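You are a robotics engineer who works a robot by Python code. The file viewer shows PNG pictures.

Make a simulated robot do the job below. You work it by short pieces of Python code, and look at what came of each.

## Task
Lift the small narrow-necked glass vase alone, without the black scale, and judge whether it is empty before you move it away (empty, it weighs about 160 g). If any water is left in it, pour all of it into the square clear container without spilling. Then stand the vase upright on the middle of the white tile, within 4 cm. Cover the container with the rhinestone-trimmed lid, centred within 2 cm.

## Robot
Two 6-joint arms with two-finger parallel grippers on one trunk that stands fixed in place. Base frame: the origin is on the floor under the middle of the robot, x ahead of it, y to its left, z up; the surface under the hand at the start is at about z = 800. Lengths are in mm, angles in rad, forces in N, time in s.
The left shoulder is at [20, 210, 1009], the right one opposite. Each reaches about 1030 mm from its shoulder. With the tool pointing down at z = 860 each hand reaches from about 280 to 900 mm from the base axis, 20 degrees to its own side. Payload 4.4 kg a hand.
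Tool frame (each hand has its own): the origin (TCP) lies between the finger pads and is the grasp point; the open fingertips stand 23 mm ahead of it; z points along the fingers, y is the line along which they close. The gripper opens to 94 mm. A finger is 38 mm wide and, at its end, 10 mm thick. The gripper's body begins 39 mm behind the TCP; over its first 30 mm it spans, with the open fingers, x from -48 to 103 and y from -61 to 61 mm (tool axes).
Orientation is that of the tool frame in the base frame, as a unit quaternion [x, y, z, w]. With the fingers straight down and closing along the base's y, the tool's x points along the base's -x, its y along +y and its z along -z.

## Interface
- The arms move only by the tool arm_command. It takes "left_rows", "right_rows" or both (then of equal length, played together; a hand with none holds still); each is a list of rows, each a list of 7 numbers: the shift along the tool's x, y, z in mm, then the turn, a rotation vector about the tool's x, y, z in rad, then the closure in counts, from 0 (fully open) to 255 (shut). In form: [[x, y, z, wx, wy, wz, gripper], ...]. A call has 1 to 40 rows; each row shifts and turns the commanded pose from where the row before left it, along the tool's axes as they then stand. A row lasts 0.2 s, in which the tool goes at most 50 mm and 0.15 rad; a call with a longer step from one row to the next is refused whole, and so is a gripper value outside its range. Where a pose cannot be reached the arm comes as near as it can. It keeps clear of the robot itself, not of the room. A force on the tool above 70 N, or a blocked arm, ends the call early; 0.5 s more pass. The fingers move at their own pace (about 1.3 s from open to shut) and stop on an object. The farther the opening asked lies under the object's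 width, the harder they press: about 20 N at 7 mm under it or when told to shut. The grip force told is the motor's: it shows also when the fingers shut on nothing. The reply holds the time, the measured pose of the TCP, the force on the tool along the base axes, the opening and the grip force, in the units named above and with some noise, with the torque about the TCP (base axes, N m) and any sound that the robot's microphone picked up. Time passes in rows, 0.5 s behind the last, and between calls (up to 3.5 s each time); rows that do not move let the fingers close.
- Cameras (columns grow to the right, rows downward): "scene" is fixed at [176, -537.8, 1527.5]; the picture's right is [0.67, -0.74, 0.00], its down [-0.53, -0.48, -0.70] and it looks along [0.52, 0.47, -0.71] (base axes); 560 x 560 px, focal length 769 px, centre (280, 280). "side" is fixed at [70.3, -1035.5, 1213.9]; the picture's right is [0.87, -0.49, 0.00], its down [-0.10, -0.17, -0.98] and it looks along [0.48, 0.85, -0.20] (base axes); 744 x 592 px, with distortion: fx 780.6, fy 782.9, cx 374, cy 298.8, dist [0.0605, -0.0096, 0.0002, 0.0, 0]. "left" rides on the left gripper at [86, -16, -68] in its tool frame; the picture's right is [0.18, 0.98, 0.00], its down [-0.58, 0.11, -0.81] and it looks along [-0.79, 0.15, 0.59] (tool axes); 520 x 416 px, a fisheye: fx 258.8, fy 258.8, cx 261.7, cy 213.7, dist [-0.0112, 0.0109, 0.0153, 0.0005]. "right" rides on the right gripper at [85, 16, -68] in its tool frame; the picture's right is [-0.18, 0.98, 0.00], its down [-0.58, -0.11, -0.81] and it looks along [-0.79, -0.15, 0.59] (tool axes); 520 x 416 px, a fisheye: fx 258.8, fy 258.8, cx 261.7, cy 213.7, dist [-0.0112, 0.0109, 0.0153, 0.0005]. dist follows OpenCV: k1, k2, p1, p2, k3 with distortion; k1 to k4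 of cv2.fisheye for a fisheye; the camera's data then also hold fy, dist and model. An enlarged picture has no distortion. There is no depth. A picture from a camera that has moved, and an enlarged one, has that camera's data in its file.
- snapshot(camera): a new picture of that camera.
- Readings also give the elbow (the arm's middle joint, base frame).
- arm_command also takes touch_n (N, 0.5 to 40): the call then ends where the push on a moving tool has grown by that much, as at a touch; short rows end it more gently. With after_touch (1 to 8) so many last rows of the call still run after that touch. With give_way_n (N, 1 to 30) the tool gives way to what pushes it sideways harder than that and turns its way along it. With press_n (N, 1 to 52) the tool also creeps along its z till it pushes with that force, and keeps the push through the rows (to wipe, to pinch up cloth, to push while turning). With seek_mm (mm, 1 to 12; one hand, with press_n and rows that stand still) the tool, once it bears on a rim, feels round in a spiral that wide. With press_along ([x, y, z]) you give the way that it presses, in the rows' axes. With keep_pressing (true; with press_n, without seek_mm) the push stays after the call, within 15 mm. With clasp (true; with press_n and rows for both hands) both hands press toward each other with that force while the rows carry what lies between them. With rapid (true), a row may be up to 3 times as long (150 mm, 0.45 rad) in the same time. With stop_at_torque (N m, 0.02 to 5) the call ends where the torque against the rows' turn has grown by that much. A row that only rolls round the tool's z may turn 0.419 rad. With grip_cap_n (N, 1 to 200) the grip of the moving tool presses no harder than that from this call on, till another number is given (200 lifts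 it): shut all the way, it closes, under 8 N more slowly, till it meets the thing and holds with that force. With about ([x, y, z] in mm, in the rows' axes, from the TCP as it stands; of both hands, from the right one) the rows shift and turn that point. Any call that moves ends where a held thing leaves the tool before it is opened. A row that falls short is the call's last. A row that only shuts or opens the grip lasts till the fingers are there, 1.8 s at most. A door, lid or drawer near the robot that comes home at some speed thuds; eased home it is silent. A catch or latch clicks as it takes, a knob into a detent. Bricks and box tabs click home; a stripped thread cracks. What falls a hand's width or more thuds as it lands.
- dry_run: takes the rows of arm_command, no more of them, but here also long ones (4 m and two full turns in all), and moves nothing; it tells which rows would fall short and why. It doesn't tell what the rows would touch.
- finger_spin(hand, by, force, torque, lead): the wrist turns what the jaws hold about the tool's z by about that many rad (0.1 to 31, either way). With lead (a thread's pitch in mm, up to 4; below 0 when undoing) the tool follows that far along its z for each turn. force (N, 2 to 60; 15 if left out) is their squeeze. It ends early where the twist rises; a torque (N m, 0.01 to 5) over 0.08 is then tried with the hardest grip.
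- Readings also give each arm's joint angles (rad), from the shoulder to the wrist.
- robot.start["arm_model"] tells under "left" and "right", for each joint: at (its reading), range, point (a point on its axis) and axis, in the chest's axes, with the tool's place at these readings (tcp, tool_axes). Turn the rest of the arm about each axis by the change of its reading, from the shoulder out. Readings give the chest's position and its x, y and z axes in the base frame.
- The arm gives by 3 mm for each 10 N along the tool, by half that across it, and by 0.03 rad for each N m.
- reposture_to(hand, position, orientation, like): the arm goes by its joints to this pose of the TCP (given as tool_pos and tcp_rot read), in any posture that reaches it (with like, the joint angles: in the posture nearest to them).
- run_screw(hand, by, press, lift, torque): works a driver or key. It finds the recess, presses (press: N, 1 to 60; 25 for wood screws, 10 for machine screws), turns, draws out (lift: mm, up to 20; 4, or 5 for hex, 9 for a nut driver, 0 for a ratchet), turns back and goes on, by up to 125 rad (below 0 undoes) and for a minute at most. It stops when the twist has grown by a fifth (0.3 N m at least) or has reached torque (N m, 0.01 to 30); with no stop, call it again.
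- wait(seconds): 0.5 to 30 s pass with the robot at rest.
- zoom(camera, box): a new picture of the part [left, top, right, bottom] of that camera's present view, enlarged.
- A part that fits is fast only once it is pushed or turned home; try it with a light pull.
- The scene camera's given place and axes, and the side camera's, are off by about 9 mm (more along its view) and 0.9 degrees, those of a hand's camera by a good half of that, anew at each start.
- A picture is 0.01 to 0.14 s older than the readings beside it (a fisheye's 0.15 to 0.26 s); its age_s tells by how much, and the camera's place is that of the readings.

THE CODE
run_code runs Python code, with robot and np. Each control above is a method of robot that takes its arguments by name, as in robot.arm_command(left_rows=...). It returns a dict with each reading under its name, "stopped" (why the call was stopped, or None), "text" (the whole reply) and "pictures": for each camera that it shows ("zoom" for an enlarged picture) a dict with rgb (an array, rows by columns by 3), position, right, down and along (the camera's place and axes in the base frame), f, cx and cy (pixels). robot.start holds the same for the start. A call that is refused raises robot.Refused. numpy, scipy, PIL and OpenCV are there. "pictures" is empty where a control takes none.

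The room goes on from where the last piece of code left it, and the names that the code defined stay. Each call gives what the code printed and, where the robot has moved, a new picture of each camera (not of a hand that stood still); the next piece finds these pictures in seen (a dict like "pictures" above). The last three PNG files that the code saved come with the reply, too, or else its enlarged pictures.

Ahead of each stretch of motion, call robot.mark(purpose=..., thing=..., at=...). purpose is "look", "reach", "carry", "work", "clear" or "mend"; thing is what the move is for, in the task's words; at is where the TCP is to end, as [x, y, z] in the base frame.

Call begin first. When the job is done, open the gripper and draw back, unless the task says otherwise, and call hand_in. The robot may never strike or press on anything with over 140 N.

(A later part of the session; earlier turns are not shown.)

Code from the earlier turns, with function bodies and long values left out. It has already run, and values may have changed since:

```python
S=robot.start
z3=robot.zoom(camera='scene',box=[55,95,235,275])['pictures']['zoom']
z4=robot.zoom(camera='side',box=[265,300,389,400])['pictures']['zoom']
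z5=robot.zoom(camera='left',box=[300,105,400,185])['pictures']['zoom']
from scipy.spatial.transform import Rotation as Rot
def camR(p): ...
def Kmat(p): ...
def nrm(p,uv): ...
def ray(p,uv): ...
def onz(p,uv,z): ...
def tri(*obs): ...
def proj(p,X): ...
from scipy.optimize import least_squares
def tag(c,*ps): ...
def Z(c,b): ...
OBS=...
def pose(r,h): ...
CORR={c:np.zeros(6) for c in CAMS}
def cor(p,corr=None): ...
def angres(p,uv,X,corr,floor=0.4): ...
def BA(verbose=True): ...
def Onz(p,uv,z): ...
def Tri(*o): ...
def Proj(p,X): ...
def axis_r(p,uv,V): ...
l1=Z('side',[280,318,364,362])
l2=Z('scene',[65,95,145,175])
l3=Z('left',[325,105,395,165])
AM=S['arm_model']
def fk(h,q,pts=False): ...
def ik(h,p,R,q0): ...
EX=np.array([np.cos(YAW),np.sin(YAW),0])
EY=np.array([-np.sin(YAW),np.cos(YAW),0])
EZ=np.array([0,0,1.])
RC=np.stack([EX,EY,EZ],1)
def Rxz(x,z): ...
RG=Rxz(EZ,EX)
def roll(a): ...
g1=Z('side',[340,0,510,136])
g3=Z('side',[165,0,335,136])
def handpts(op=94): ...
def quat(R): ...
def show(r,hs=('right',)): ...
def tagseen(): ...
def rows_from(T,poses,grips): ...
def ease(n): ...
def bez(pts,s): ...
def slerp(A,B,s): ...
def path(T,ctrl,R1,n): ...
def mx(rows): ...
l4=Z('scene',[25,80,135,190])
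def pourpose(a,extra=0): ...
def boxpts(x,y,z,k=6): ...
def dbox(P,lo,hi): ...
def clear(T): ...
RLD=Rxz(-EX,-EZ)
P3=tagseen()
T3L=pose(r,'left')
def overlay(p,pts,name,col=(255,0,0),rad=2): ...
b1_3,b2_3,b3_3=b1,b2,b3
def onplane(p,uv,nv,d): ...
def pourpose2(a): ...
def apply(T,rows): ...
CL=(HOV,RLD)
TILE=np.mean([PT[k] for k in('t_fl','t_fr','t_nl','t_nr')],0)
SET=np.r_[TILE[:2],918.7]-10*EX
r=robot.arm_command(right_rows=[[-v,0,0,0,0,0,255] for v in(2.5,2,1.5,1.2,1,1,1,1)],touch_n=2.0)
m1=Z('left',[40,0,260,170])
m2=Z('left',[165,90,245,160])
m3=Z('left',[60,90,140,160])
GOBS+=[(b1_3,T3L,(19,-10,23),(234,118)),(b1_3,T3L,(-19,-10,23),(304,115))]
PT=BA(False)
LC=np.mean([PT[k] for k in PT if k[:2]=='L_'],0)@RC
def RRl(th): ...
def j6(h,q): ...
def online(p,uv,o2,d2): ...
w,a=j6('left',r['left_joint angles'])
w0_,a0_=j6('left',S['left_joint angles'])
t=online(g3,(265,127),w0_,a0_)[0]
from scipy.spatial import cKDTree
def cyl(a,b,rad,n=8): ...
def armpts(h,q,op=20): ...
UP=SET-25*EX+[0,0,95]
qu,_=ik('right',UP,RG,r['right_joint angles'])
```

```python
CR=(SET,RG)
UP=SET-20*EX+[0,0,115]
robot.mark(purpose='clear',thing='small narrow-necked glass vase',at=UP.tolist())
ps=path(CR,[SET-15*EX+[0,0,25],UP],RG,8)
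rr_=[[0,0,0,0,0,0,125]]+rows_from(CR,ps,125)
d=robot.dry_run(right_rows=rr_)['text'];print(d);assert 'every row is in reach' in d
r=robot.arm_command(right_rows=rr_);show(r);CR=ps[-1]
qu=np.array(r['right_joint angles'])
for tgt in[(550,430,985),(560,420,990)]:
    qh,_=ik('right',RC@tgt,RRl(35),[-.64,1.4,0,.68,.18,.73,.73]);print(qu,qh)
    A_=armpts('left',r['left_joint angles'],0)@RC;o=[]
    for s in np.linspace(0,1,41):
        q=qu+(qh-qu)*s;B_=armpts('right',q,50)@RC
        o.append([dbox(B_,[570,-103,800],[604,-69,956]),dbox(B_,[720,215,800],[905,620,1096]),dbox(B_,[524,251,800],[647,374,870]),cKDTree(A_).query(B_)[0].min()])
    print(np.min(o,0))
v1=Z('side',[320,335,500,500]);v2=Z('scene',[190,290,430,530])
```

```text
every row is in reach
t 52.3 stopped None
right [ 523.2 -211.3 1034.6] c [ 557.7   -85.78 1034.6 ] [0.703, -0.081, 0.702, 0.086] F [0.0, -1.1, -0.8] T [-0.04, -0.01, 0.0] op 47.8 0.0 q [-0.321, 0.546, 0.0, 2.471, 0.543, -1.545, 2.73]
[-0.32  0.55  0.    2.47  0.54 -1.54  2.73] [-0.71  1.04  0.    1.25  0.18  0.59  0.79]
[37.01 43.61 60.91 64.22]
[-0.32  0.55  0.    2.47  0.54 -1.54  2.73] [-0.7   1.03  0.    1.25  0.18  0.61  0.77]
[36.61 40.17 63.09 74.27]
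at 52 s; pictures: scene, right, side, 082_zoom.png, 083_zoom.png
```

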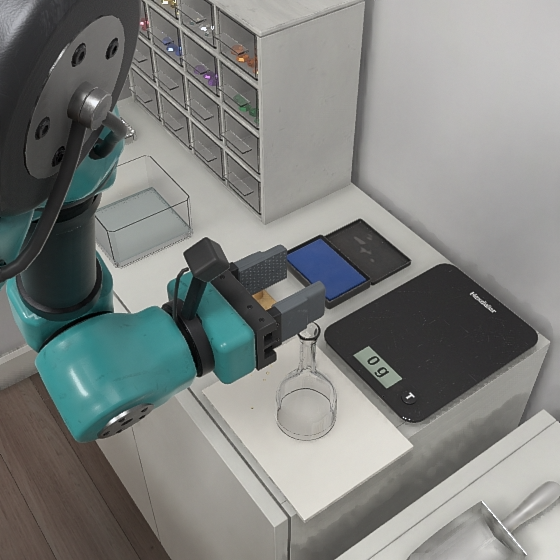

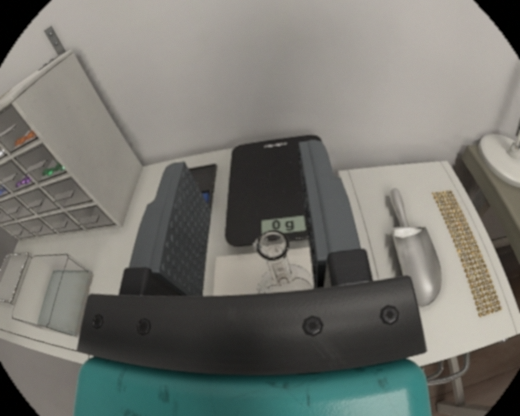

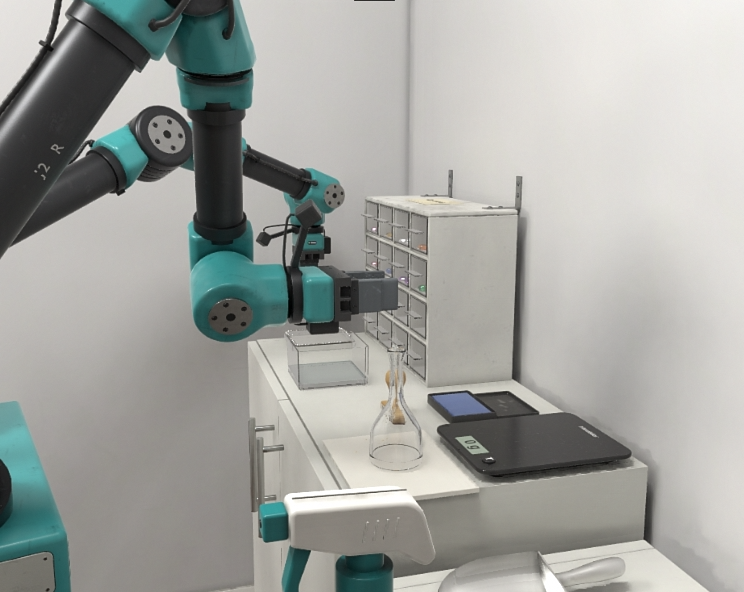

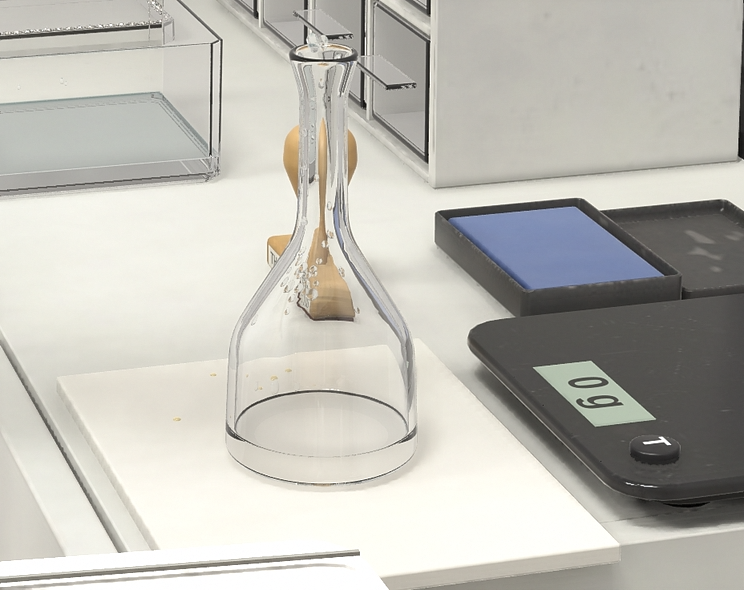

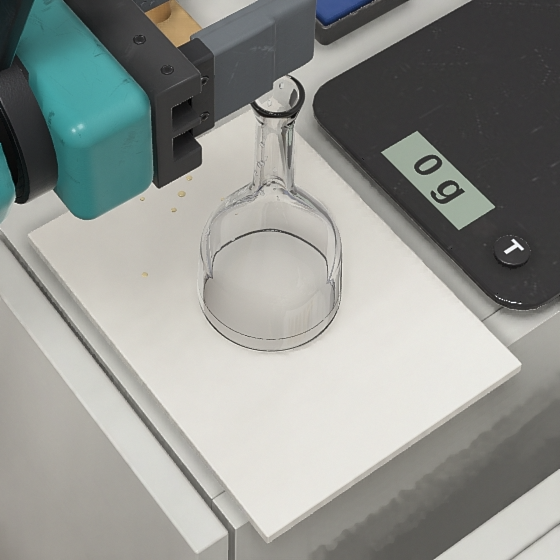

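```python
print('vase mouth',Tri((v1,(323.5,54)),(v2,(278,97))),TILE)
c_side=Z('side',[265,300,389,400])
HR=(RC@np.array([555,425,985.]),RRl(35))
qh,_=ik('right',*HR,[-.7,1.03,0,1.25,.18,.6,.78])
robot.mark(purpose='reach',thing='rhinestone-trimmed lid',at=(RC@[625,500,834]).tolist())
r=robot.reposture_to(hand='right',position=HR[0].tolist(),orientation=quat(HR[1]),like=qh.tolist());show(r,('right','left'));CR=HR
```

```text
vase mouth (array([ 551.95, -220.53,  956.37]), array([0.16, 0.16])) [ 551.38 -218.39  806.14]
t 56.4 stopped None
right [637.8 287.4 983.8] c [554.97 425.91 983.8 ] [0.11, 0.948, 0.297, 0.035] F [0.0, -0.7, 0.5] T [-0.01, -0.01, 0.02] op 47.8 0.0 q [-0.707, 1.042, 0.0, 1.251, 0.176, 0.595, 0.777]
left [757.3 500.4 929.3] c [622.47 660.63 929.3 ] [0.117, 0.993, 0.0, -0.003] F [-0.3, 1.2, -0.4] T [-0.01, 0.0, 0.0] op 0.2 14.3 q [0.229, 0.937, 0.0, 0.953, -0.37, 1.199, -0.335]
at 56 s; pictures: scene, right, side, 085_zoom.png
```

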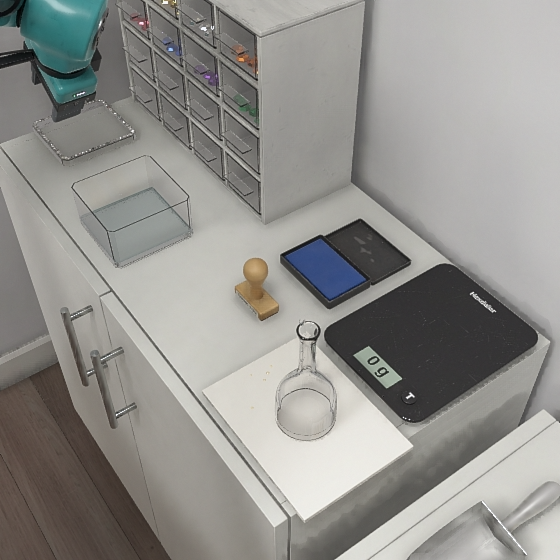

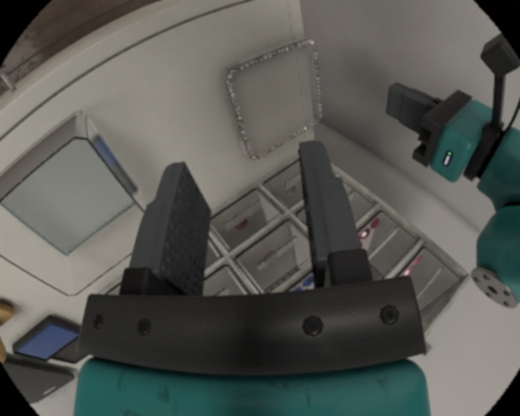

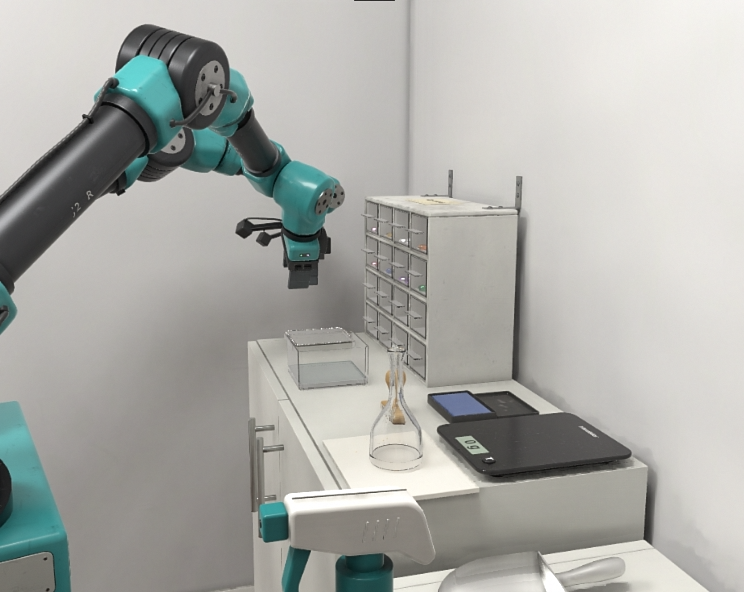

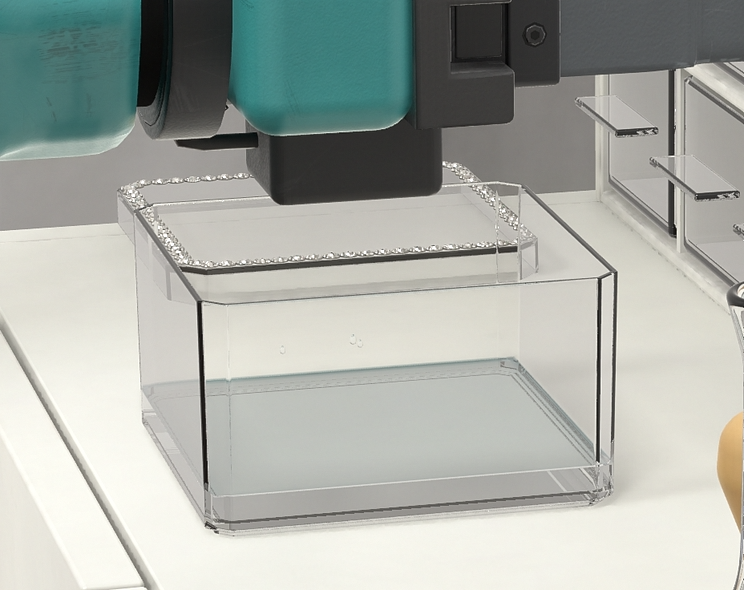

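```python
T5=pose(r,'right')
c_sc=Z('scene',[68,130,194,256])
l_sc=Z('scene',[28,80,140,192])
c_r=Z('right',[0,90,170,310])
```

```text
at 56 s; pictures: 088_zoom.png, 089_zoom.png, 090_zoom.png
```

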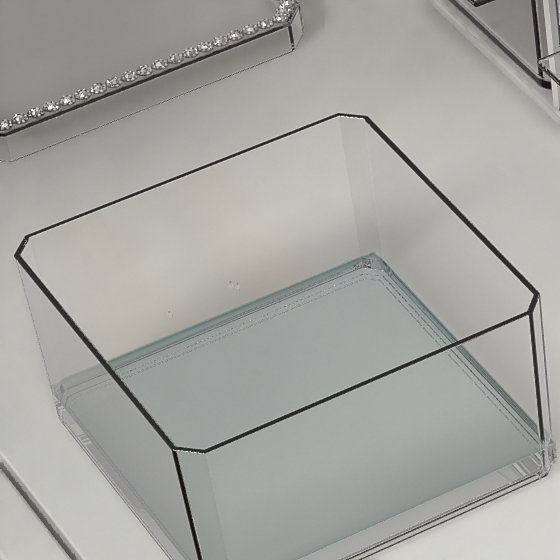

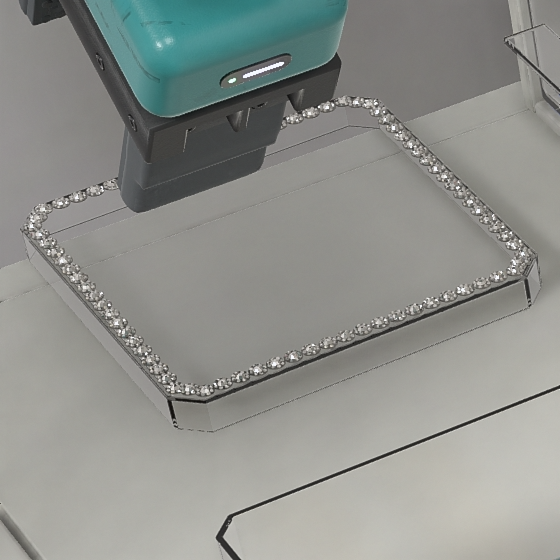

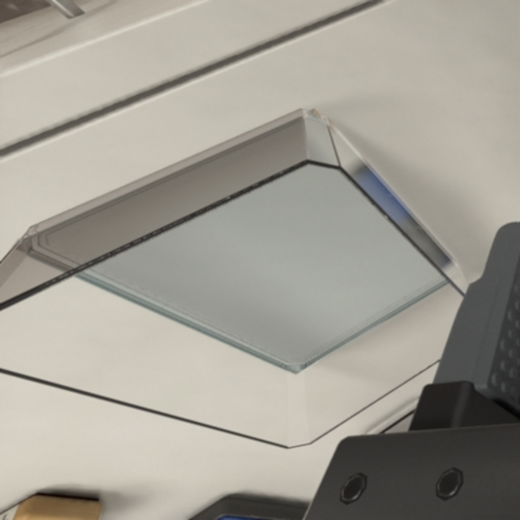

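```python
def verts(c):
    cx,cy,yaw,h,k,z=c;L={'nra':(-h,-h+k),'nrb':(-h+k,-h),'frb':(h-k,-h),'fra':(h,-h+k),'flb':(h,h-k),'fla':(h-k,h),'nlb':(-h+k,h),'nla':(-h,h-k)}
    co,si=np.cos(yaw),np.sin(yaw)
    return {n:RC@np.array([cx+co*a-si*b,cy+si*a+co*b,z]) for n,(a,b) in L.items()}
def fitsq(obs,x0):
    f=lambda c:np.concatenate([angres(p,uv,verts(c)[n],CORR) for p,d in obs for n,uv in d.items()])
    s=least_squares(f,x0,loss='soft_l1');print(s.x,'yaw deg',np.degrees(s.x[2]).round(2),'rms',np.sqrt(np.mean(s.fun**2)).round(2));return s.x
CF=fitsq([(c_sc,dict(nla=(14,256),nlb=(26,235),fla=(337,112.5),flb=(367,115),fra=(540.5,294),frb=(533,316),nrb=(205,453),nra=(173,451))),
 (z4,dict(nra=(197,301),nrb=(230,304),frb=(598,279),fra=(617,272),flb=(524,183),fla=(498,182),nla=(134,208)))],[585,312,0,61.5,7,869.5])
LF=fitsq([(l_sc,dict(nra=(167,399),nrb=(207,400),frb=(522,277),fra=(536,253),flb=(377,99),fla=(345,97),nla=(22,229))),
 (l1,dict(nla=(35,228),fra=(664,298))),(z4,dict(nla=(116,190),fra=(538,237))),
 (l3,dict(nra=(168,182),nrb=(129,192),nla=(425,291),nlb=(426,323)))],[625,568,0,64.5,8.5,813])
LB=fitsq([(l_sc,dict(nra=(176,428),nrb=(213,432),frb=(530,309),fra=(542,285),flb=(378,128),fla=(347,125),nla=(29,259))),
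 (z4,dict(fra=(538,272),nla=(118,222))),(l3,dict(nra=(163,162),nrb=(123,176),nla=(417,273)))],[625,568,0,64.5,8.5,801])
THR,THL,OR_,OL_=35,25,26,35
RR_,RL_=RRl(THR),RRl(-THL)
ER=np.array([0,-OR_/2,23.]);EL=np.array([0,OL_/2,23.])
def clasp_pose(cx,cy,z,half): return (RC@np.array([cx,cy-half,z])-RR_@ER,RR_),(RC@np.array([cx,cy+half,z])-RL_@EL,RL_)
TRa,TLa=clasp_pose(624.7,568.5,813,64.5+8)
n=16
psr=path(CR,[RC@[625,485,920],TRa[0]],RR_,n)
psl=[(p,slerp(RLD,RL_,min(1,1.15*s))) for (p,_),s in zip(path(CL,[RC@[624,652,880],TLa[0]],RL_,n),ease(n))]
ql=r['left_joint angles'];qr=r['right_joint angles']
extra=[clasp_pose(*c,63) for c in[(625,568,808),(620,565,900),(590,440,905),(585,312,900),(585,312,866)]]
for a,b in list(zip(psr,psl))[1::2]+extra:
    qr,e1=ik('right',*a,qr);ql,e2=ik('left',*b,ql);A_,B_=armpts('left',ql,35)@RC,armpts('right',qr,26)@RC
    print('gap',cKDTree(A_).query(B_)[0].min().round(),'xmax',A_[:,0].max().round(),B_[:,0].max().round(),'ymax',A_[:,1].max().round(),'cont',dbox(B_,[524,251,800],[647,374,870]).round(),qr,ql)
rr_=rows_from(CR,psr,list(np.minimum(184,np.linspace(130,200,n))));lr_=rows_from(CL,psl,list(np.maximum(160,np.linspace(220,130,n))))
print(robot.dry_run(right_rows=rr_+rows_from(psr[-1],[e[0] for e in extra],184),left_rows=lr_+rows_from(psl[-1],[e[1] for e in extra],160))['text'])
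```

```text
[585.36 312.42  -0.    61.77   7.01 869.37] yaw deg -0.21 rms 0.66
[625.28 568.68   0.01  64.4    8.77 812.74] yaw deg 0.68 rms 0.76
[625.63 570.35   0.02  64.49   8.42 800.12] yaw deg 0.98 rms 0.86
gap 68.0 xmax 702.0 621.0 ymax 716.0 cont 92.0 [-0.7   1.06  0.    1.22  0.18  0.61  0.77] [ 0.23  0.94  0.    0.94 -0.34  1.2  -0.35]
gap 66.0 xmax 706.0 636.0 ymax 726.0 cont 88.0 [-0.69  1.12  0.    1.14  0.18  0.63  0.77] [ 0.24  0.97  0.    0.9  -0.29  1.23 -0.38]
gap 64.0 xmax 710.0 653.0 ymax 738.0 cont 80.0 [-0.68  1.2   0.    1.03  0.18  0.67  0.76] [ 0.26  1.    0.    0.85 -0.21  1.28 -0.43]
gap 66.0 xmax 713.0 668.0 ymax 751.0 cont 62.0 [-0.66  1.28  0.    0.91  0.17  0.7   0.75] [ 0.28  1.05  0.    0.78 -0.12  1.35 -0.47]
gap 68.0 xmax 716.0 678.0 ymax 763.0 cont 52.0 [-0.65  1.36  0.    0.81  0.17  0.72  0.74] [ 0.3   1.1   0.    0.7  -0.04  1.42 -0.51]
gap 71.0 xmax 718.0 684.0 ymax 773.0 cont 43.0 [-0.64  1.42  0.    0.75  0.18  0.73  0.73] [ 0.31  1.14  0.    0.63  0.03  1.48 -0.53]
gap 69.0 xmax 719.0 685.0 ymax 771.0 cont 36.0 [-0.64  1.45  0.    0.72  0.18  0.72  0.72] [ 0.32  1.15  0.    0.64  0.04  1.47 -0.54]
gap 68.0 xmax 719.0 685.0 ymax 770.0 cont 32.0 [-0.63  1.46  0.    0.71  0.18  0.72  0.72] [ 0.32  1.15  0.    0.65  0.04  1.46 -0.54]
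gap 54.0 xmax 719.0 686.0 ymax 760.0 cont 38.0 [-0.64  1.5   0.    0.65  0.17  0.75  0.73] [ 0.31  1.13  0.    0.7   0.04  1.42 -0.53]
gap 51.0 xmax 711.0 681.0 ymax 756.0 cont 88.0 [-0.67  1.37  0.    0.69  0.15  0.82  0.79] [ 0.27  1.02  0.    0.72  0.05  1.52 -0.49]
gap 56.0 xmax 673.0 650.0 ymax 630.0 cont 29.0 [-0.6   1.05  0.    1.31  0.25  0.54  0.61] [ 0.14  0.79  0.    1.29  0.07  1.17 -0.39]
gap 56.0 xmax 656.0 642.0 ymax 501.0 cont 26.0 [-0.47  0.87  0.    1.62  0.37  0.45  0.36] [-0.02  0.74  0.    1.54  0.09  0.97 -0.25]
gap 56.0 xmax 658.0 640.0 ymax 501.0 cont 1.0 [-0.46  0.92  0.    1.62  0.42  0.41  0.29] [-0.    0.78  0.    1.55  0.1   0.91 -0.27]
every row is in reach
at 56 s; pictures: scene, side
```

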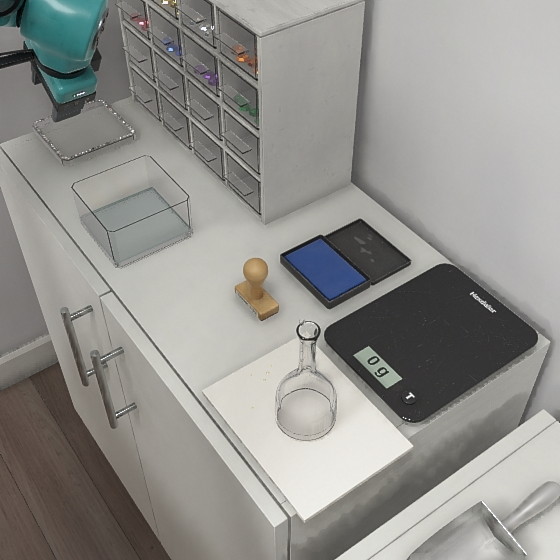

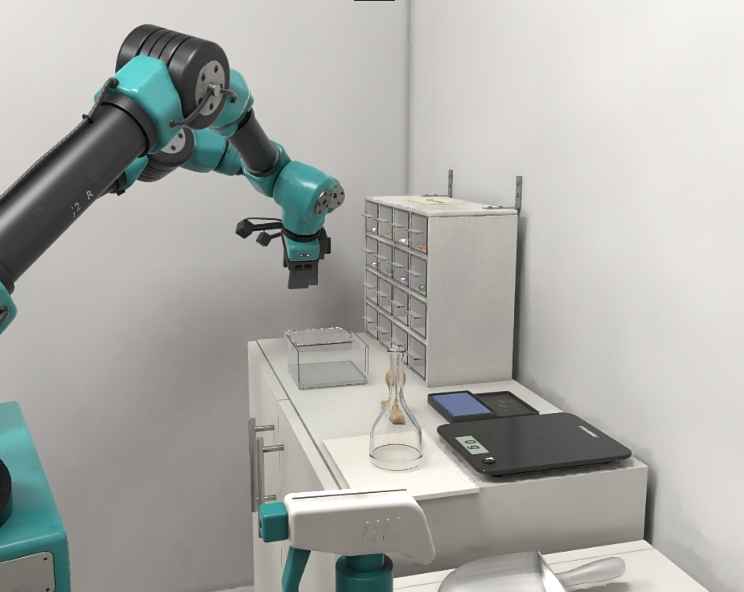

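```python
ql=r['left_joint angles'];o=[]
for b in psl+[e[1] for e in extra[:2]]:
    ql,_=ik('left',*b,ql);A_=armpts('left',ql,35)@RC
    o.append([dbox(A_,[720,235,800],[740,592,1070]),dbox(A_,[737,215,800],[905,625,1096])])
o=np.min(o,0);print('clearance handles, cabinet',o);assert o.min()>12
robot.mark(purpose='reach',thing='rhinestone-trimmed lid',at=extra[0][0][0].tolist())
r=robot.arm_command(right_rows=rr_,left_rows=lr_);show(r,('right','left'));CR,CL=psr[-1],psl[-1]
def edges(r):
    a,b=pose(r,'right'),pose(r,'left')
    er=(a[0]+a[1]@[0,-r['right_opening']/2,23])@RC;el=(b[0]+b[1]@[0,r['left_opening']/2,23])@RC
    print('edge R',er,'dir',np.degrees(-a[1][:,0]@RC)[1:],'edge L',el,'dir',np.degrees(-b[1][:,0]@RC)[1:],'F R',np.array(r.get('right_mean force',r['right_force']))@RC,'F L',np.array(r.get('left_mean force',r['left_force']))@RC)
    return er,el
edges(r)
e1_=Z('right',[170,40,370,240]);e2_=Z('left',[150,40,350,240]);e3_=Z('side',[270,285,394,385])
```

```text
clearance handles, cabinet [15.81 20.62]
t 59.8 stopped None
right [721.8 336.8 845.2] c [625.41 493.25 845.2 ] [0.11, 0.947, 0.298, 0.037] F [-1.0, 0.4, 7.5] T [-0.02, 0.07, 0.02] op 26.0 0.1 q [-0.635, 1.454, 0.0, 0.717, 0.176, 0.721, 0.724]
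left [754.  477.3 840.3] c [624.56 637.39 840.3 ] [0.115, 0.97, -0.214, -0.028] F [0.4, -0.2, -0.4] T [0.01, 0.0, -0.02] op 35.2 0.2 q [0.316, 1.155, 0.0, 0.634, 0.037, 1.473, -0.539]
edge R [625.53 495.77 818.9 ] dir [-0.08  0.26] edge L [624.45 643.66 812.03] dir [-0.34 -0.29] F R [-1.07  0.16  7.5 ] F L [ 0.44 -0.1  -0.4 ]
at 60 s; pictures: scene, right, left, side, 094_zoom.png, 095_zoom.png, 096_zoom.png
```

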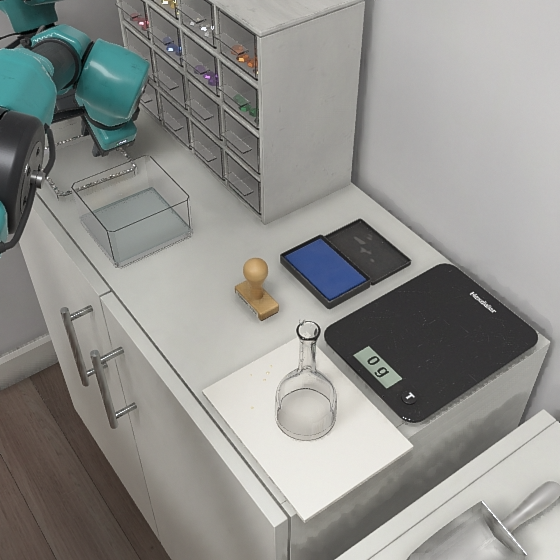

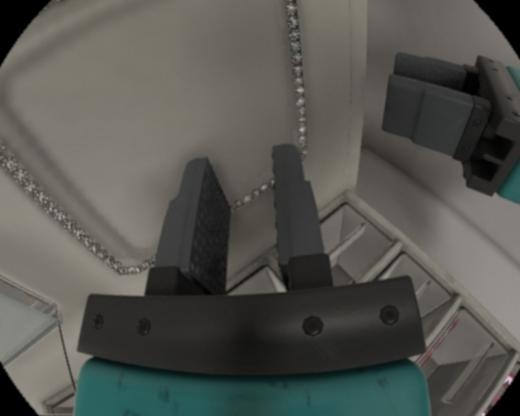

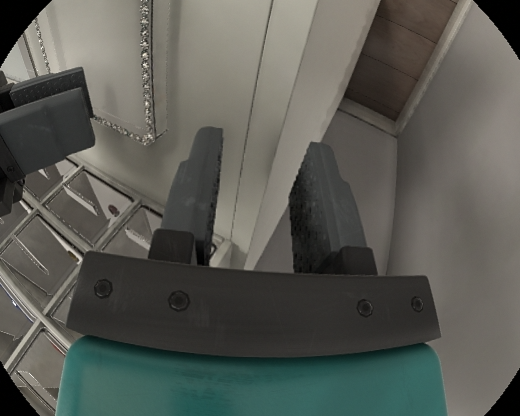

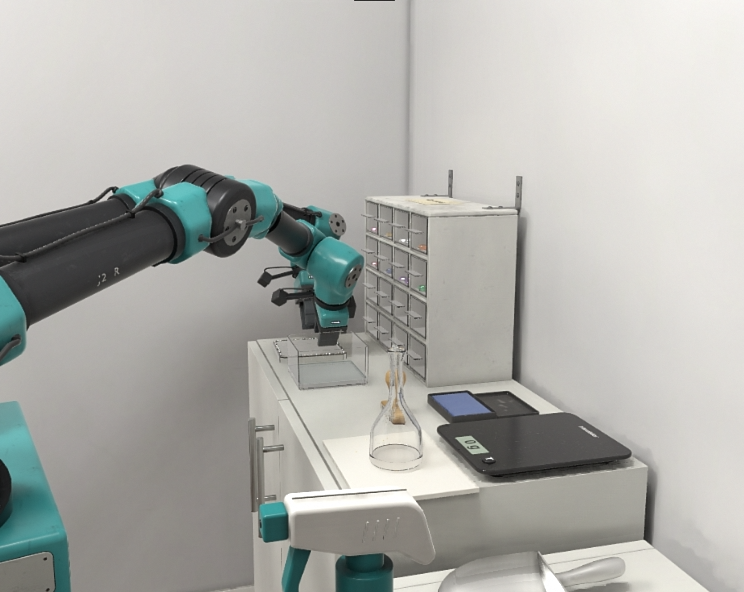

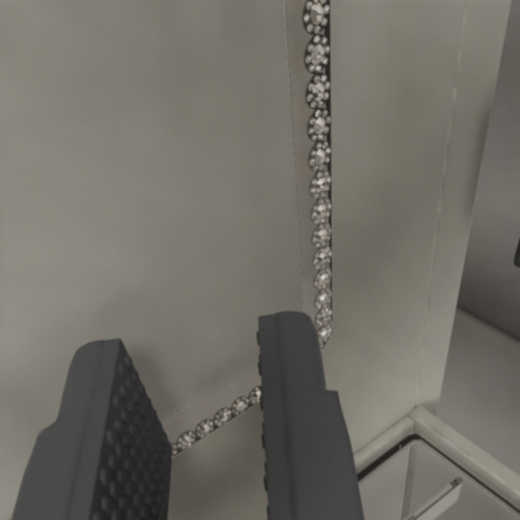

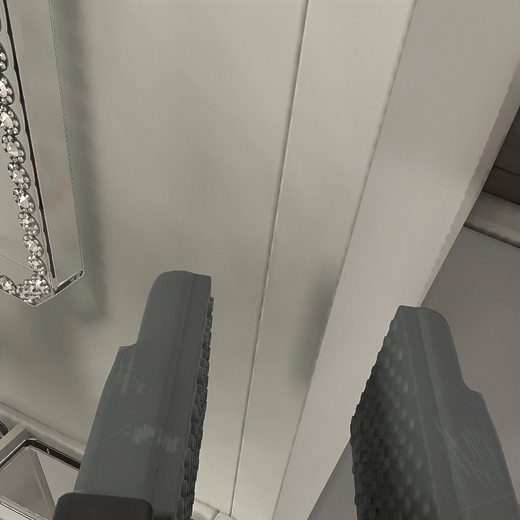

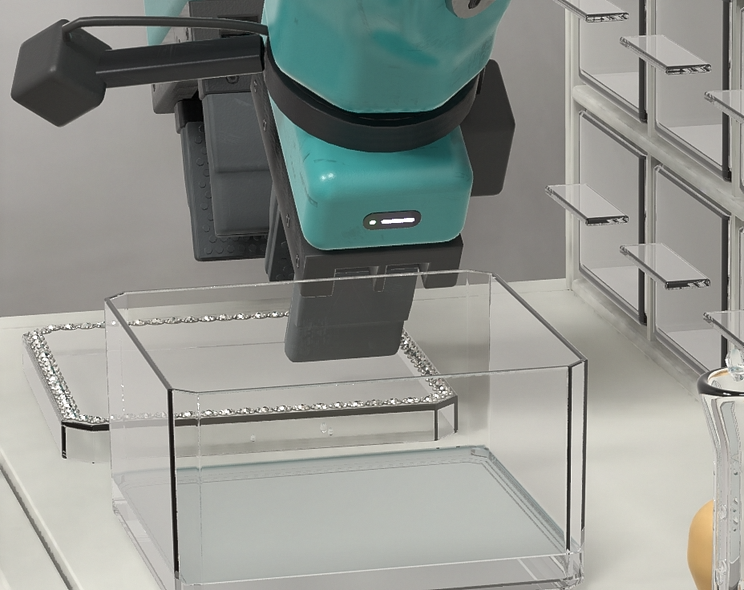

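```python
print(r['text'])
P6=tagseen();R6=r
f1=Z('scene',[30,100,150,220]);f2=Z('right',[0,30,170,340]);f3=Z('left',[20,0,190,160])
```

```text
t: 59.8
left_tool_pos: [754.0, 477.3, 840.3]
left_tcp_rot: [0.115, 0.97, -0.214, -0.028]
left_force: [0.4, -0.2, -0.4]
left_ft_torque: [0.01, 0.0, -0.02]
left_opening: 35.2
left_grip_force: 0.2
left_joint angles: [0.316, 1.155, 0.0, 0.634, 0.037, 1.473, -0.539]
left_elbow: [441.5, 392.3, 1106.8]
right_tool_pos: [721.8, 336.8, 845.2]
right_tcp_rot: [0.11, 0.947, 0.298, 0.037]
right_force: [-1.0, 0.4, 7.5]
right_ft_torque: [-0.02, 0.07, 0.02]
right_opening: 26.0
right_grip_force: 0.1
right_joint angles: [-0.635, 1.454, 0.0, 0.717, 0.176, 0.721, 0.724]
right_elbow: [396.5, 47.6, 1115.9]
left joints allow a turn about the tool's z of: [2.443, -3.491]
right joints allow a turn about the tool's z of: [2.269, -3.665]
chest position: [0.1, -0.6, 1008.4]
chest axes: [[1.0, 0.0, 0.0001], [0.0, 1.0, 0.0], [-0.0001, 0.0, 1.0]]
at 60 s; pictures: 098_zoom.png, 099_zoom.png, 100_zoom.png
```

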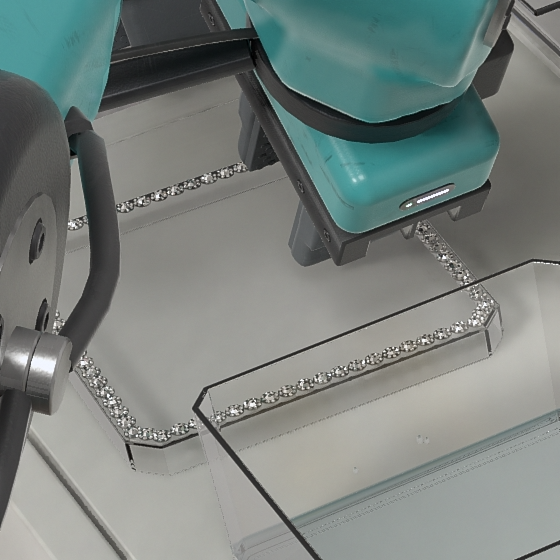

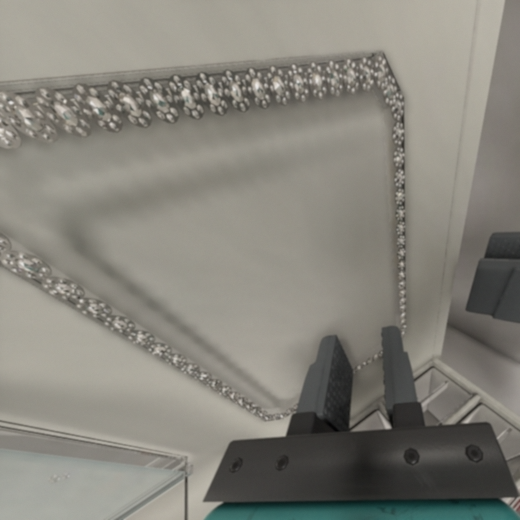

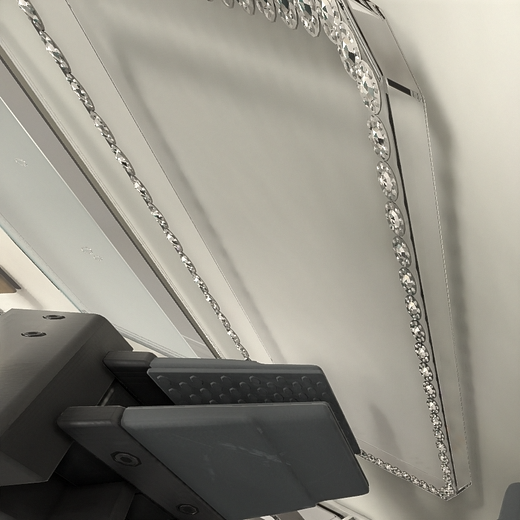

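```python
LF2=fitsq([(f1,dict(nra=(126,441),nrb=(163,446),frb=(486,328),fra=(498,305))),
 (e3_,dict(nla=(23,335),nra=(62,421),fra=(458,394),frb=(438,403))),
 (f2,dict(nla=(382,52),nlb=(403,95))),(e2_,dict(flb=(33,306),fla=(53,294)))],[580,480,0,64.5,8.5,813])
LB2=fitsq([(f1,dict(nra=(133,471),nrb=(169,474),frb=(491,357),fra=(503,334))),
 (e3_,dict(nla=(24,370),nra=(63,458),fra=(458,431),frb=(438,440))),(e2_,dict(fla=(83,272)))],[580,480,0,64.5,8.5,800])
for th in(10,15,20,25,30,35):
    for op in(26,):
        Rr=RRl(th);p=RC@np.array([LF2[0],LF2[1]-64.5,808])-Rr@np.array([0,-op/2,23])
        q,e=ik('right',p,Rr,r['right_joint angles']);B_=armpts('right',q,op)@RC
        print(th,q,round(e,1),dbox(B_,[524,251,800],[647.2,374.2,869.5]).round(1))
```

```text
[588.11 488.59  -0.05  64.87   8.52 813.06] yaw deg -2.76 rms 0.78
[587.87 489.46  -0.05  64.74   8.41 800.52] yaw deg -2.74 rms 0.74
10 [-0.69  1.38  0.    0.94 -0.21  0.92  1.04] 0.0 4.0
15 [-0.67  1.34  0.    1.02 -0.15  0.8   1.  ] 0.0 0.0
20 [-0.66  1.31  0.    1.08 -0.09  0.7   0.94] 0.0 0.0
25 [-0.64  1.29  0.    1.12  0.    0.61  0.85] 0.0 0.0
30 [-0.63  1.27  0.    1.16  0.12  0.53  0.74] 0.0 0.0
35 [-0.61  1.25  0.    1.18  0.28  0.47  0.58] 0.0 0.0
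at 60 s; pictures: none, as the robot has not moved
```

```python
n=11
psr=[(CR[0]+EY*70*s+[0,0,1.0*min(1,(i+1)/2)],RR_) for i,s in enumerate(ease(n))]
psl=path(CL,[CL[0]+EX*(588-624.7)],RL_,n)
rr_=rows_from(CR,psr,184);lr_=rows_from(CL,psl,160)
qr,e1=ik('right',*psr[-1],r['right_joint angles']);ql,e2=ik('left',*psl[-1],r['left_joint angles'])
A_,B_=armpts('left',ql,35)@RC,armpts('right',qr,26)@RC
print(qr,e1,'gap',cKDTree(A_).query(B_)[0].min())
print(robot.dry_run(right_rows=rr_,left_rows=lr_)['text'])
```

```text
[-0.69  1.72  0.    0.17  0.12  0.96  0.84] 18.584242151961373 gap 17.735550159112325
right hand would fall short: row 7, 8, 9, 10 (row 7: the arm is stretched; short by 6.0 mm and 0.0 rad; no clear posture reaches the last pose from here)
at 60 s; pictures: scene, side
```

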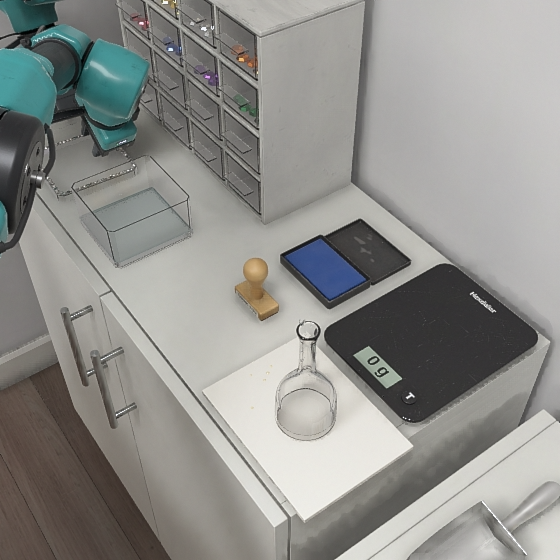

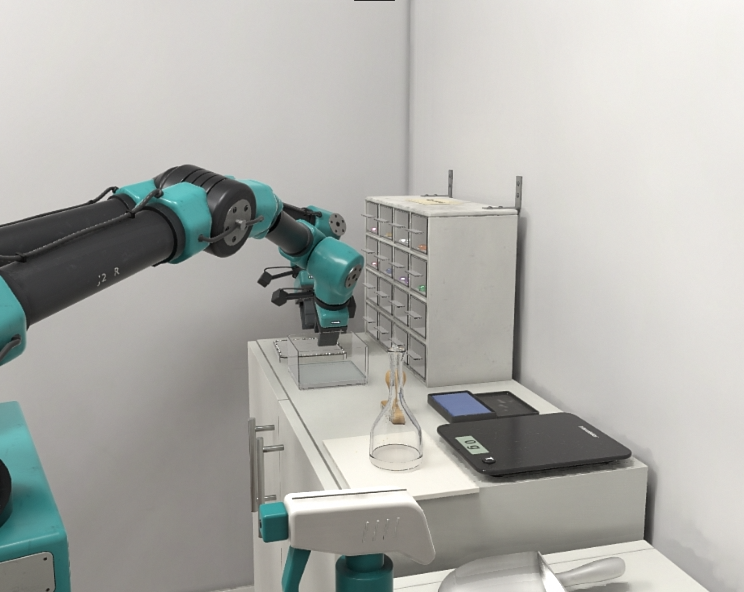

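```python
print('front edge',Onz(z3,(2,381),800)@RC,Onz(z3,(138,558),800)@RC)
for dx,dy in[(-20,52),(-22,56),(-26,60)]:
    psr=[(CR[0]+(EY*dy+EX*dx)*s+[0,0,1.0*min(1,(i+1)/2)],RR_) for i,s in enumerate(ease(n))]
    qr,e1=ik('right',*psr[-1],r['right_joint angles'])
    A_,B_=armpts('left',r['left_joint angles'],35)@RC,armpts('right',qr,26)@RC
    a,b=clasp_pose(588+dx,488.8+dy,808,64.5+5);q2,_=ik('right',*a,qr)
    print(dx,dy,qr,round(e1,2),'gap',cKDTree(A_).query(B_)[0].min().round(),'cont at clasp',dbox(armpts('right',q2,26)@RC,[524,251,800],[647.2,374.2,869.5]).round(1))
    print(robot.dry_run(right_rows=rows_from(CR,psr,184))['text'])
```

```text
front edge [501.34 404.58 800.  ] [501.43 261.52 800.  ]
-20 52 [-0.69  1.62  0.    0.4   0.14  0.87  0.82] 0.0 gap 22.0 cont at clasp 9.6
every row is in reach
-22 56 [-0.7   1.63  0.    0.36  0.13  0.88  0.83] 0.0 gap 19.0 cont at clasp 12.5
every row is in reach
-26 60 [-0.7   1.64  0.    0.35  0.13  0.89  0.84] 0.0 gap 16.0 cont at clasp 15.9
every row is in reach
at 60 s; pictures: scene, side
```

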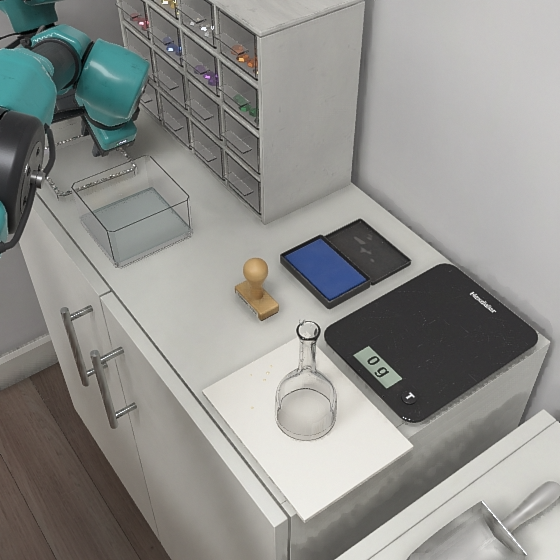

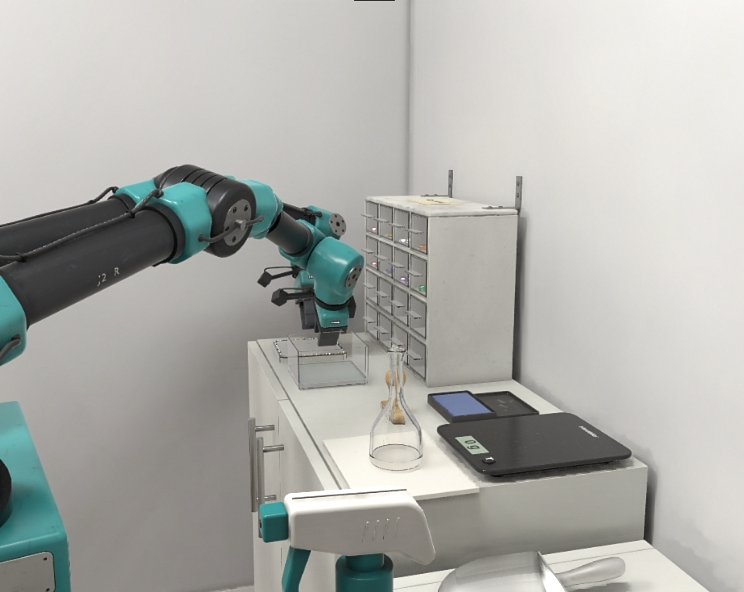

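```python
E0=np.array([0,-23,23.]);c0=CR[0]+CR[1]@E0
psr=[(c0+(EY*60-EX*18)*s+[0,0,1.0*min(1,(i+1)/2)]-RRl(35+5*s)@E0,RRl(35+5*s)) for i,s in enumerate(ease(n))]
rr_=rows_from(CR,psr,184)
d=robot.dry_run(right_rows=rr_)['text'];print(d);assert 'every row is in reach' in d
robot.mark(purpose='mend',thing='rhinestone-trimmed lid',at=psr[-1][0].tolist())
r=robot.arm_command(right_rows=rr_);show(r,('right','left'));CR=psr[-1];edges(r)
f1=Z('scene',[10,85,140,215]);f3=Z('left',[20,0,260,200]);e3_=Z('side',[250,285,374,385])
```

```text
every row is in reach
t 62.4 stopped None
right [717.4 395.  846.4] c [607.79 548.89 846.4 ] [0.107, 0.934, 0.338, 0.041] F [-0.1, -1.1, 7.1] T [-0.09, 0.02, 0.01] op 26.4 0.0 q [-0.681, 1.593, 0.0, 0.447, 0.223, 0.787, 0.749]
left [753.9 477.3 840.3] c [624.46 637.36 840.3 ] [0.115, 0.97, -0.214, -0.028] F [0.5, 0.6, 0.0] T [0.02, -0.01, 0.02] op 35.2 0.1 q [0.316, 1.155, 0.0, 0.634, 0.037, 1.475, -0.539]
edge R [607.89 553.48 820.28] dir [0.09 0.24] edge L [624.35 643.64 812.03] dir [-0.34 -0.29] F R [ 0.15 -1.09  7.1 ] F L [0.35 0.7  0.  ]
at 62 s; pictures: scene, right, side, 109_zoom.png, 110_zoom.png, 111_zoom.png
```

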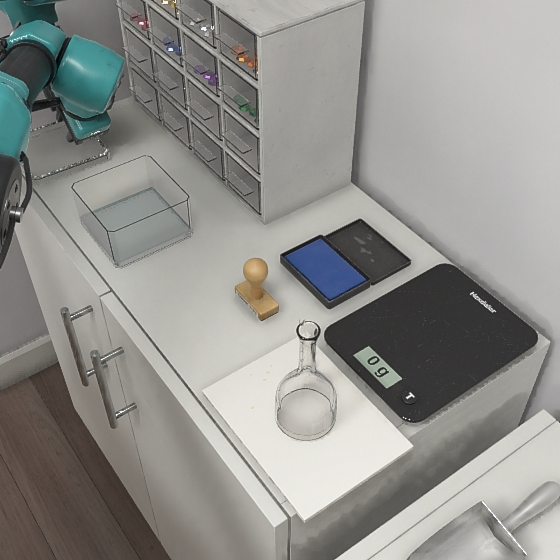

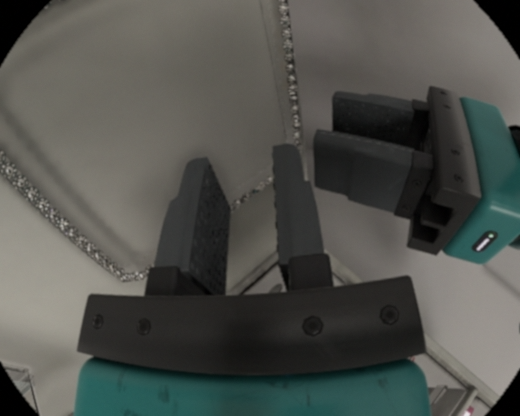

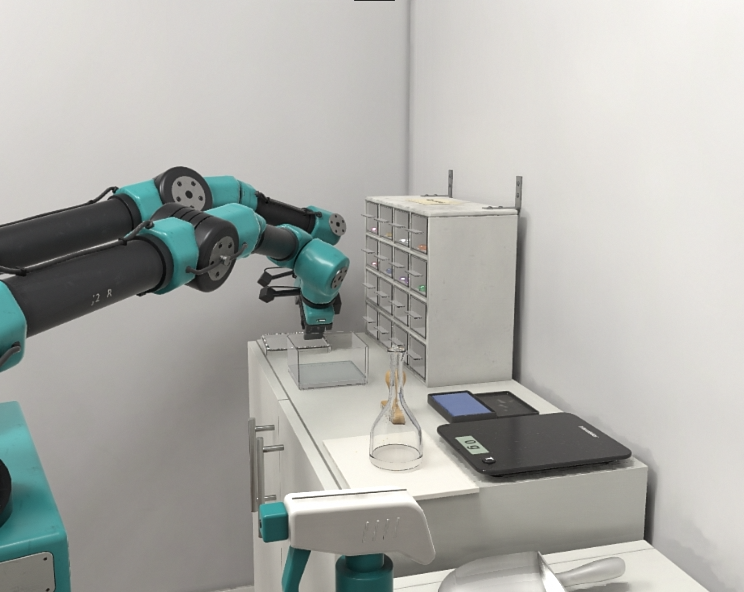

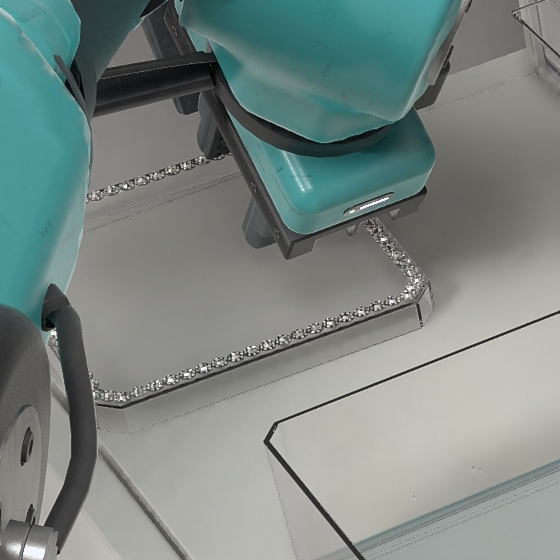

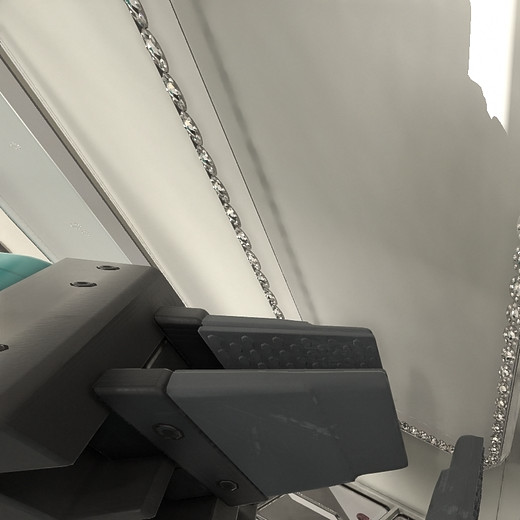

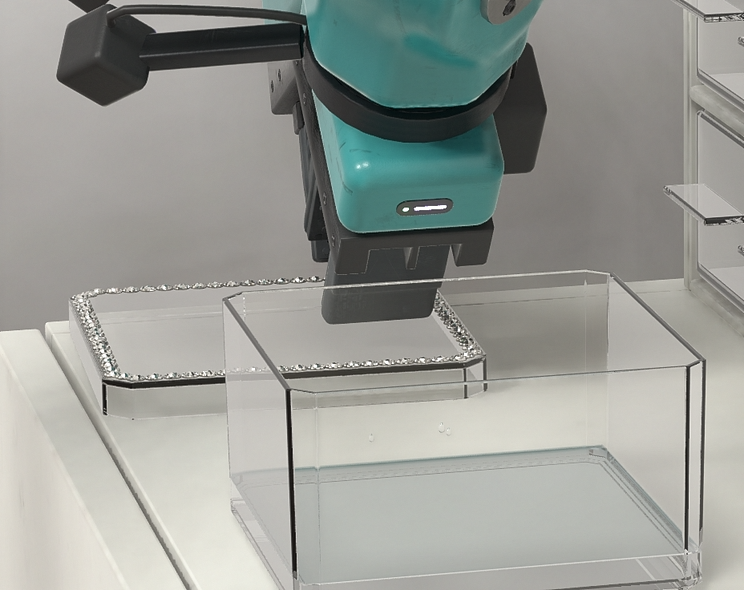

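```python
LF3=fitsq([(f1,dict(nrb=(122,406),frb=(416,303),fra=(429,282))),
 (e3_,dict(nla=(68,299),nra=(102,380),nrb=(132,384),fra=(487,356),frb=(467,364)))],[570,548,0,64.5,8.5,813])
LB3=fitsq([(f1,dict(nrb=(128,433),frb=(422,330),fra=(435,309))),
 (e3_,dict(nla=(70,331),nra=(103,414),fra=(487,391),frb=(466,400)))],[570,548,0,64.5,8.5,800])
print(np.array([Onz(f1,uv,812.8)@RC for uv in[(122,406),(416,303),(429,282)]]))
```

```text
[571.4  549.84  -0.04  64.89   8.8  811.73] yaw deg -2.34 rms 0.78
[571.67 550.39  -0.05  65.01   8.56 799.45] yaw deg -2.74 rms 0.67
[[512.21 486.22 812.8 ]
 [622.97 480.65 812.8 ]
 [632.57 489.45 812.8 ]]
at 62 s; pictures: none, as the robot has not moved
```

```python
def Rz(d): return Rot.from_euler('z',d,degrees=True).as_matrix()
def clasp_pose2(cx,cy,z,half,yaw):
    c=RC@np.array([cx,cy,z]);Q=Rz(yaw)
    return (c+Q@(-half*EY-RR_@ER),Q@RR_),(c+Q@(half*EY-RL_@EL),Q@RL_)
TRa,TLa=clasp_pose2(570.3,548.3,810,64.7+5,-2.6)
n=12
psr=path(CR,[CR[0]+[0,0,30],TRa[0]+[0,0,35]-2*EY,TRa[0]],TRa[1],n)
psl=path(CL,[CL[0]-10*EX,TLa[0]+12*EY,TLa[0]],TLa[1],n)
qr,ql=r['right_joint angles'],r['left_joint angles'];o=[]
for a,b in zip(psr,psl):
    qr,_=ik('right',*a,qr);ql,_=ik('left',*b,ql);A_,B_=armpts('left',ql,35)@RC,armpts('right',qr,26)@RC
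    o.append([cKDTree(A_).query(B_)[0].min(),dbox(B_,[524,251,800],[647.2,374.2,869.5])]);print((a[0]+a[1]@ER)@RC)
print(np.min(o,0));assert np.min(o)>10
rr_=rows_from(CR,psr,184);lr_=rows_from(CL,psl,160)
d=robot.dry_run(right_rows=rr_,left_rows=lr_)['text'];print(d);assert 'every row is in reach' in d
robot.mark(purpose='reach',thing='rhinestone-trimmed lid',at=TRa[0].tolist())
r=robot.arm_command(right_rows=rr_,left_rows=lr_);show(r,('right','left'));CR,CL=psr[-1],psl[-1];edges(r)
print('cmd',(CR[0]+CR[1]@ER)@RC,(CL[0]+CL[1]@EL)@RC)
e1_=Z('right',[130,40,330,240]);e2_=Z('left',[190,40,390,240]);e3_=Z('side',[250,285,374,385])
```

```text
[606.66 555.34 816.42]
[606.09 554.1  820.84]
[604.12 550.1  826.52]
[600.12 542.15 831.89]
[594.14 530.39 835.6 ]
[586.93 516.32 836.7 ]
[579.73 502.35 834.8 ]
[573.74 490.84 830.21]
[569.73 483.25 823.86]
[567.75 479.63 817.21]
[567.18 478.69 812.03]
[567.14 478.67 810.  ]
[18.94 15.54]
every row is in reach
t 65.2 stopped None
right [662.2 333.  837.5] c [568.27 475.89 837.5 ] [0.133, 0.944, 0.297, 0.043] F [-0.1, -0.6, -0.2] T [0.02, 0.01, 0.01] op 27.1 0.1 q [-0.682, 1.319, 0.0, 1.082, 0.182, 0.468, 0.782]
left [698.2 465.6 837.7] c [572.92 613.21 837.7 ] [0.135, 0.967, -0.212, -0.032] F [-0.5, 0.1, 0.1] T [-0.02, 0.03, 0.03] op 35.2 0.0 q [0.326, 0.979, 0.0, 1.038, 0.026, 1.258, -0.593]
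edge R [568.43 477.95 810.89] dir [-2.83  0.13] edge L [573.09 619.56 809.44] dir [-2.7  -0.27] F R [ 0.04 -0.61 -0.2 ] F L [-0.51 -0.02  0.1 ]
cmd [567.14 478.67 810.  ] [573.46 617.93 810.  ]
at 65 s; pictures: scene, right, left, side, 115_zoom.png, 116_zoom.png, 117_zoom.png
```

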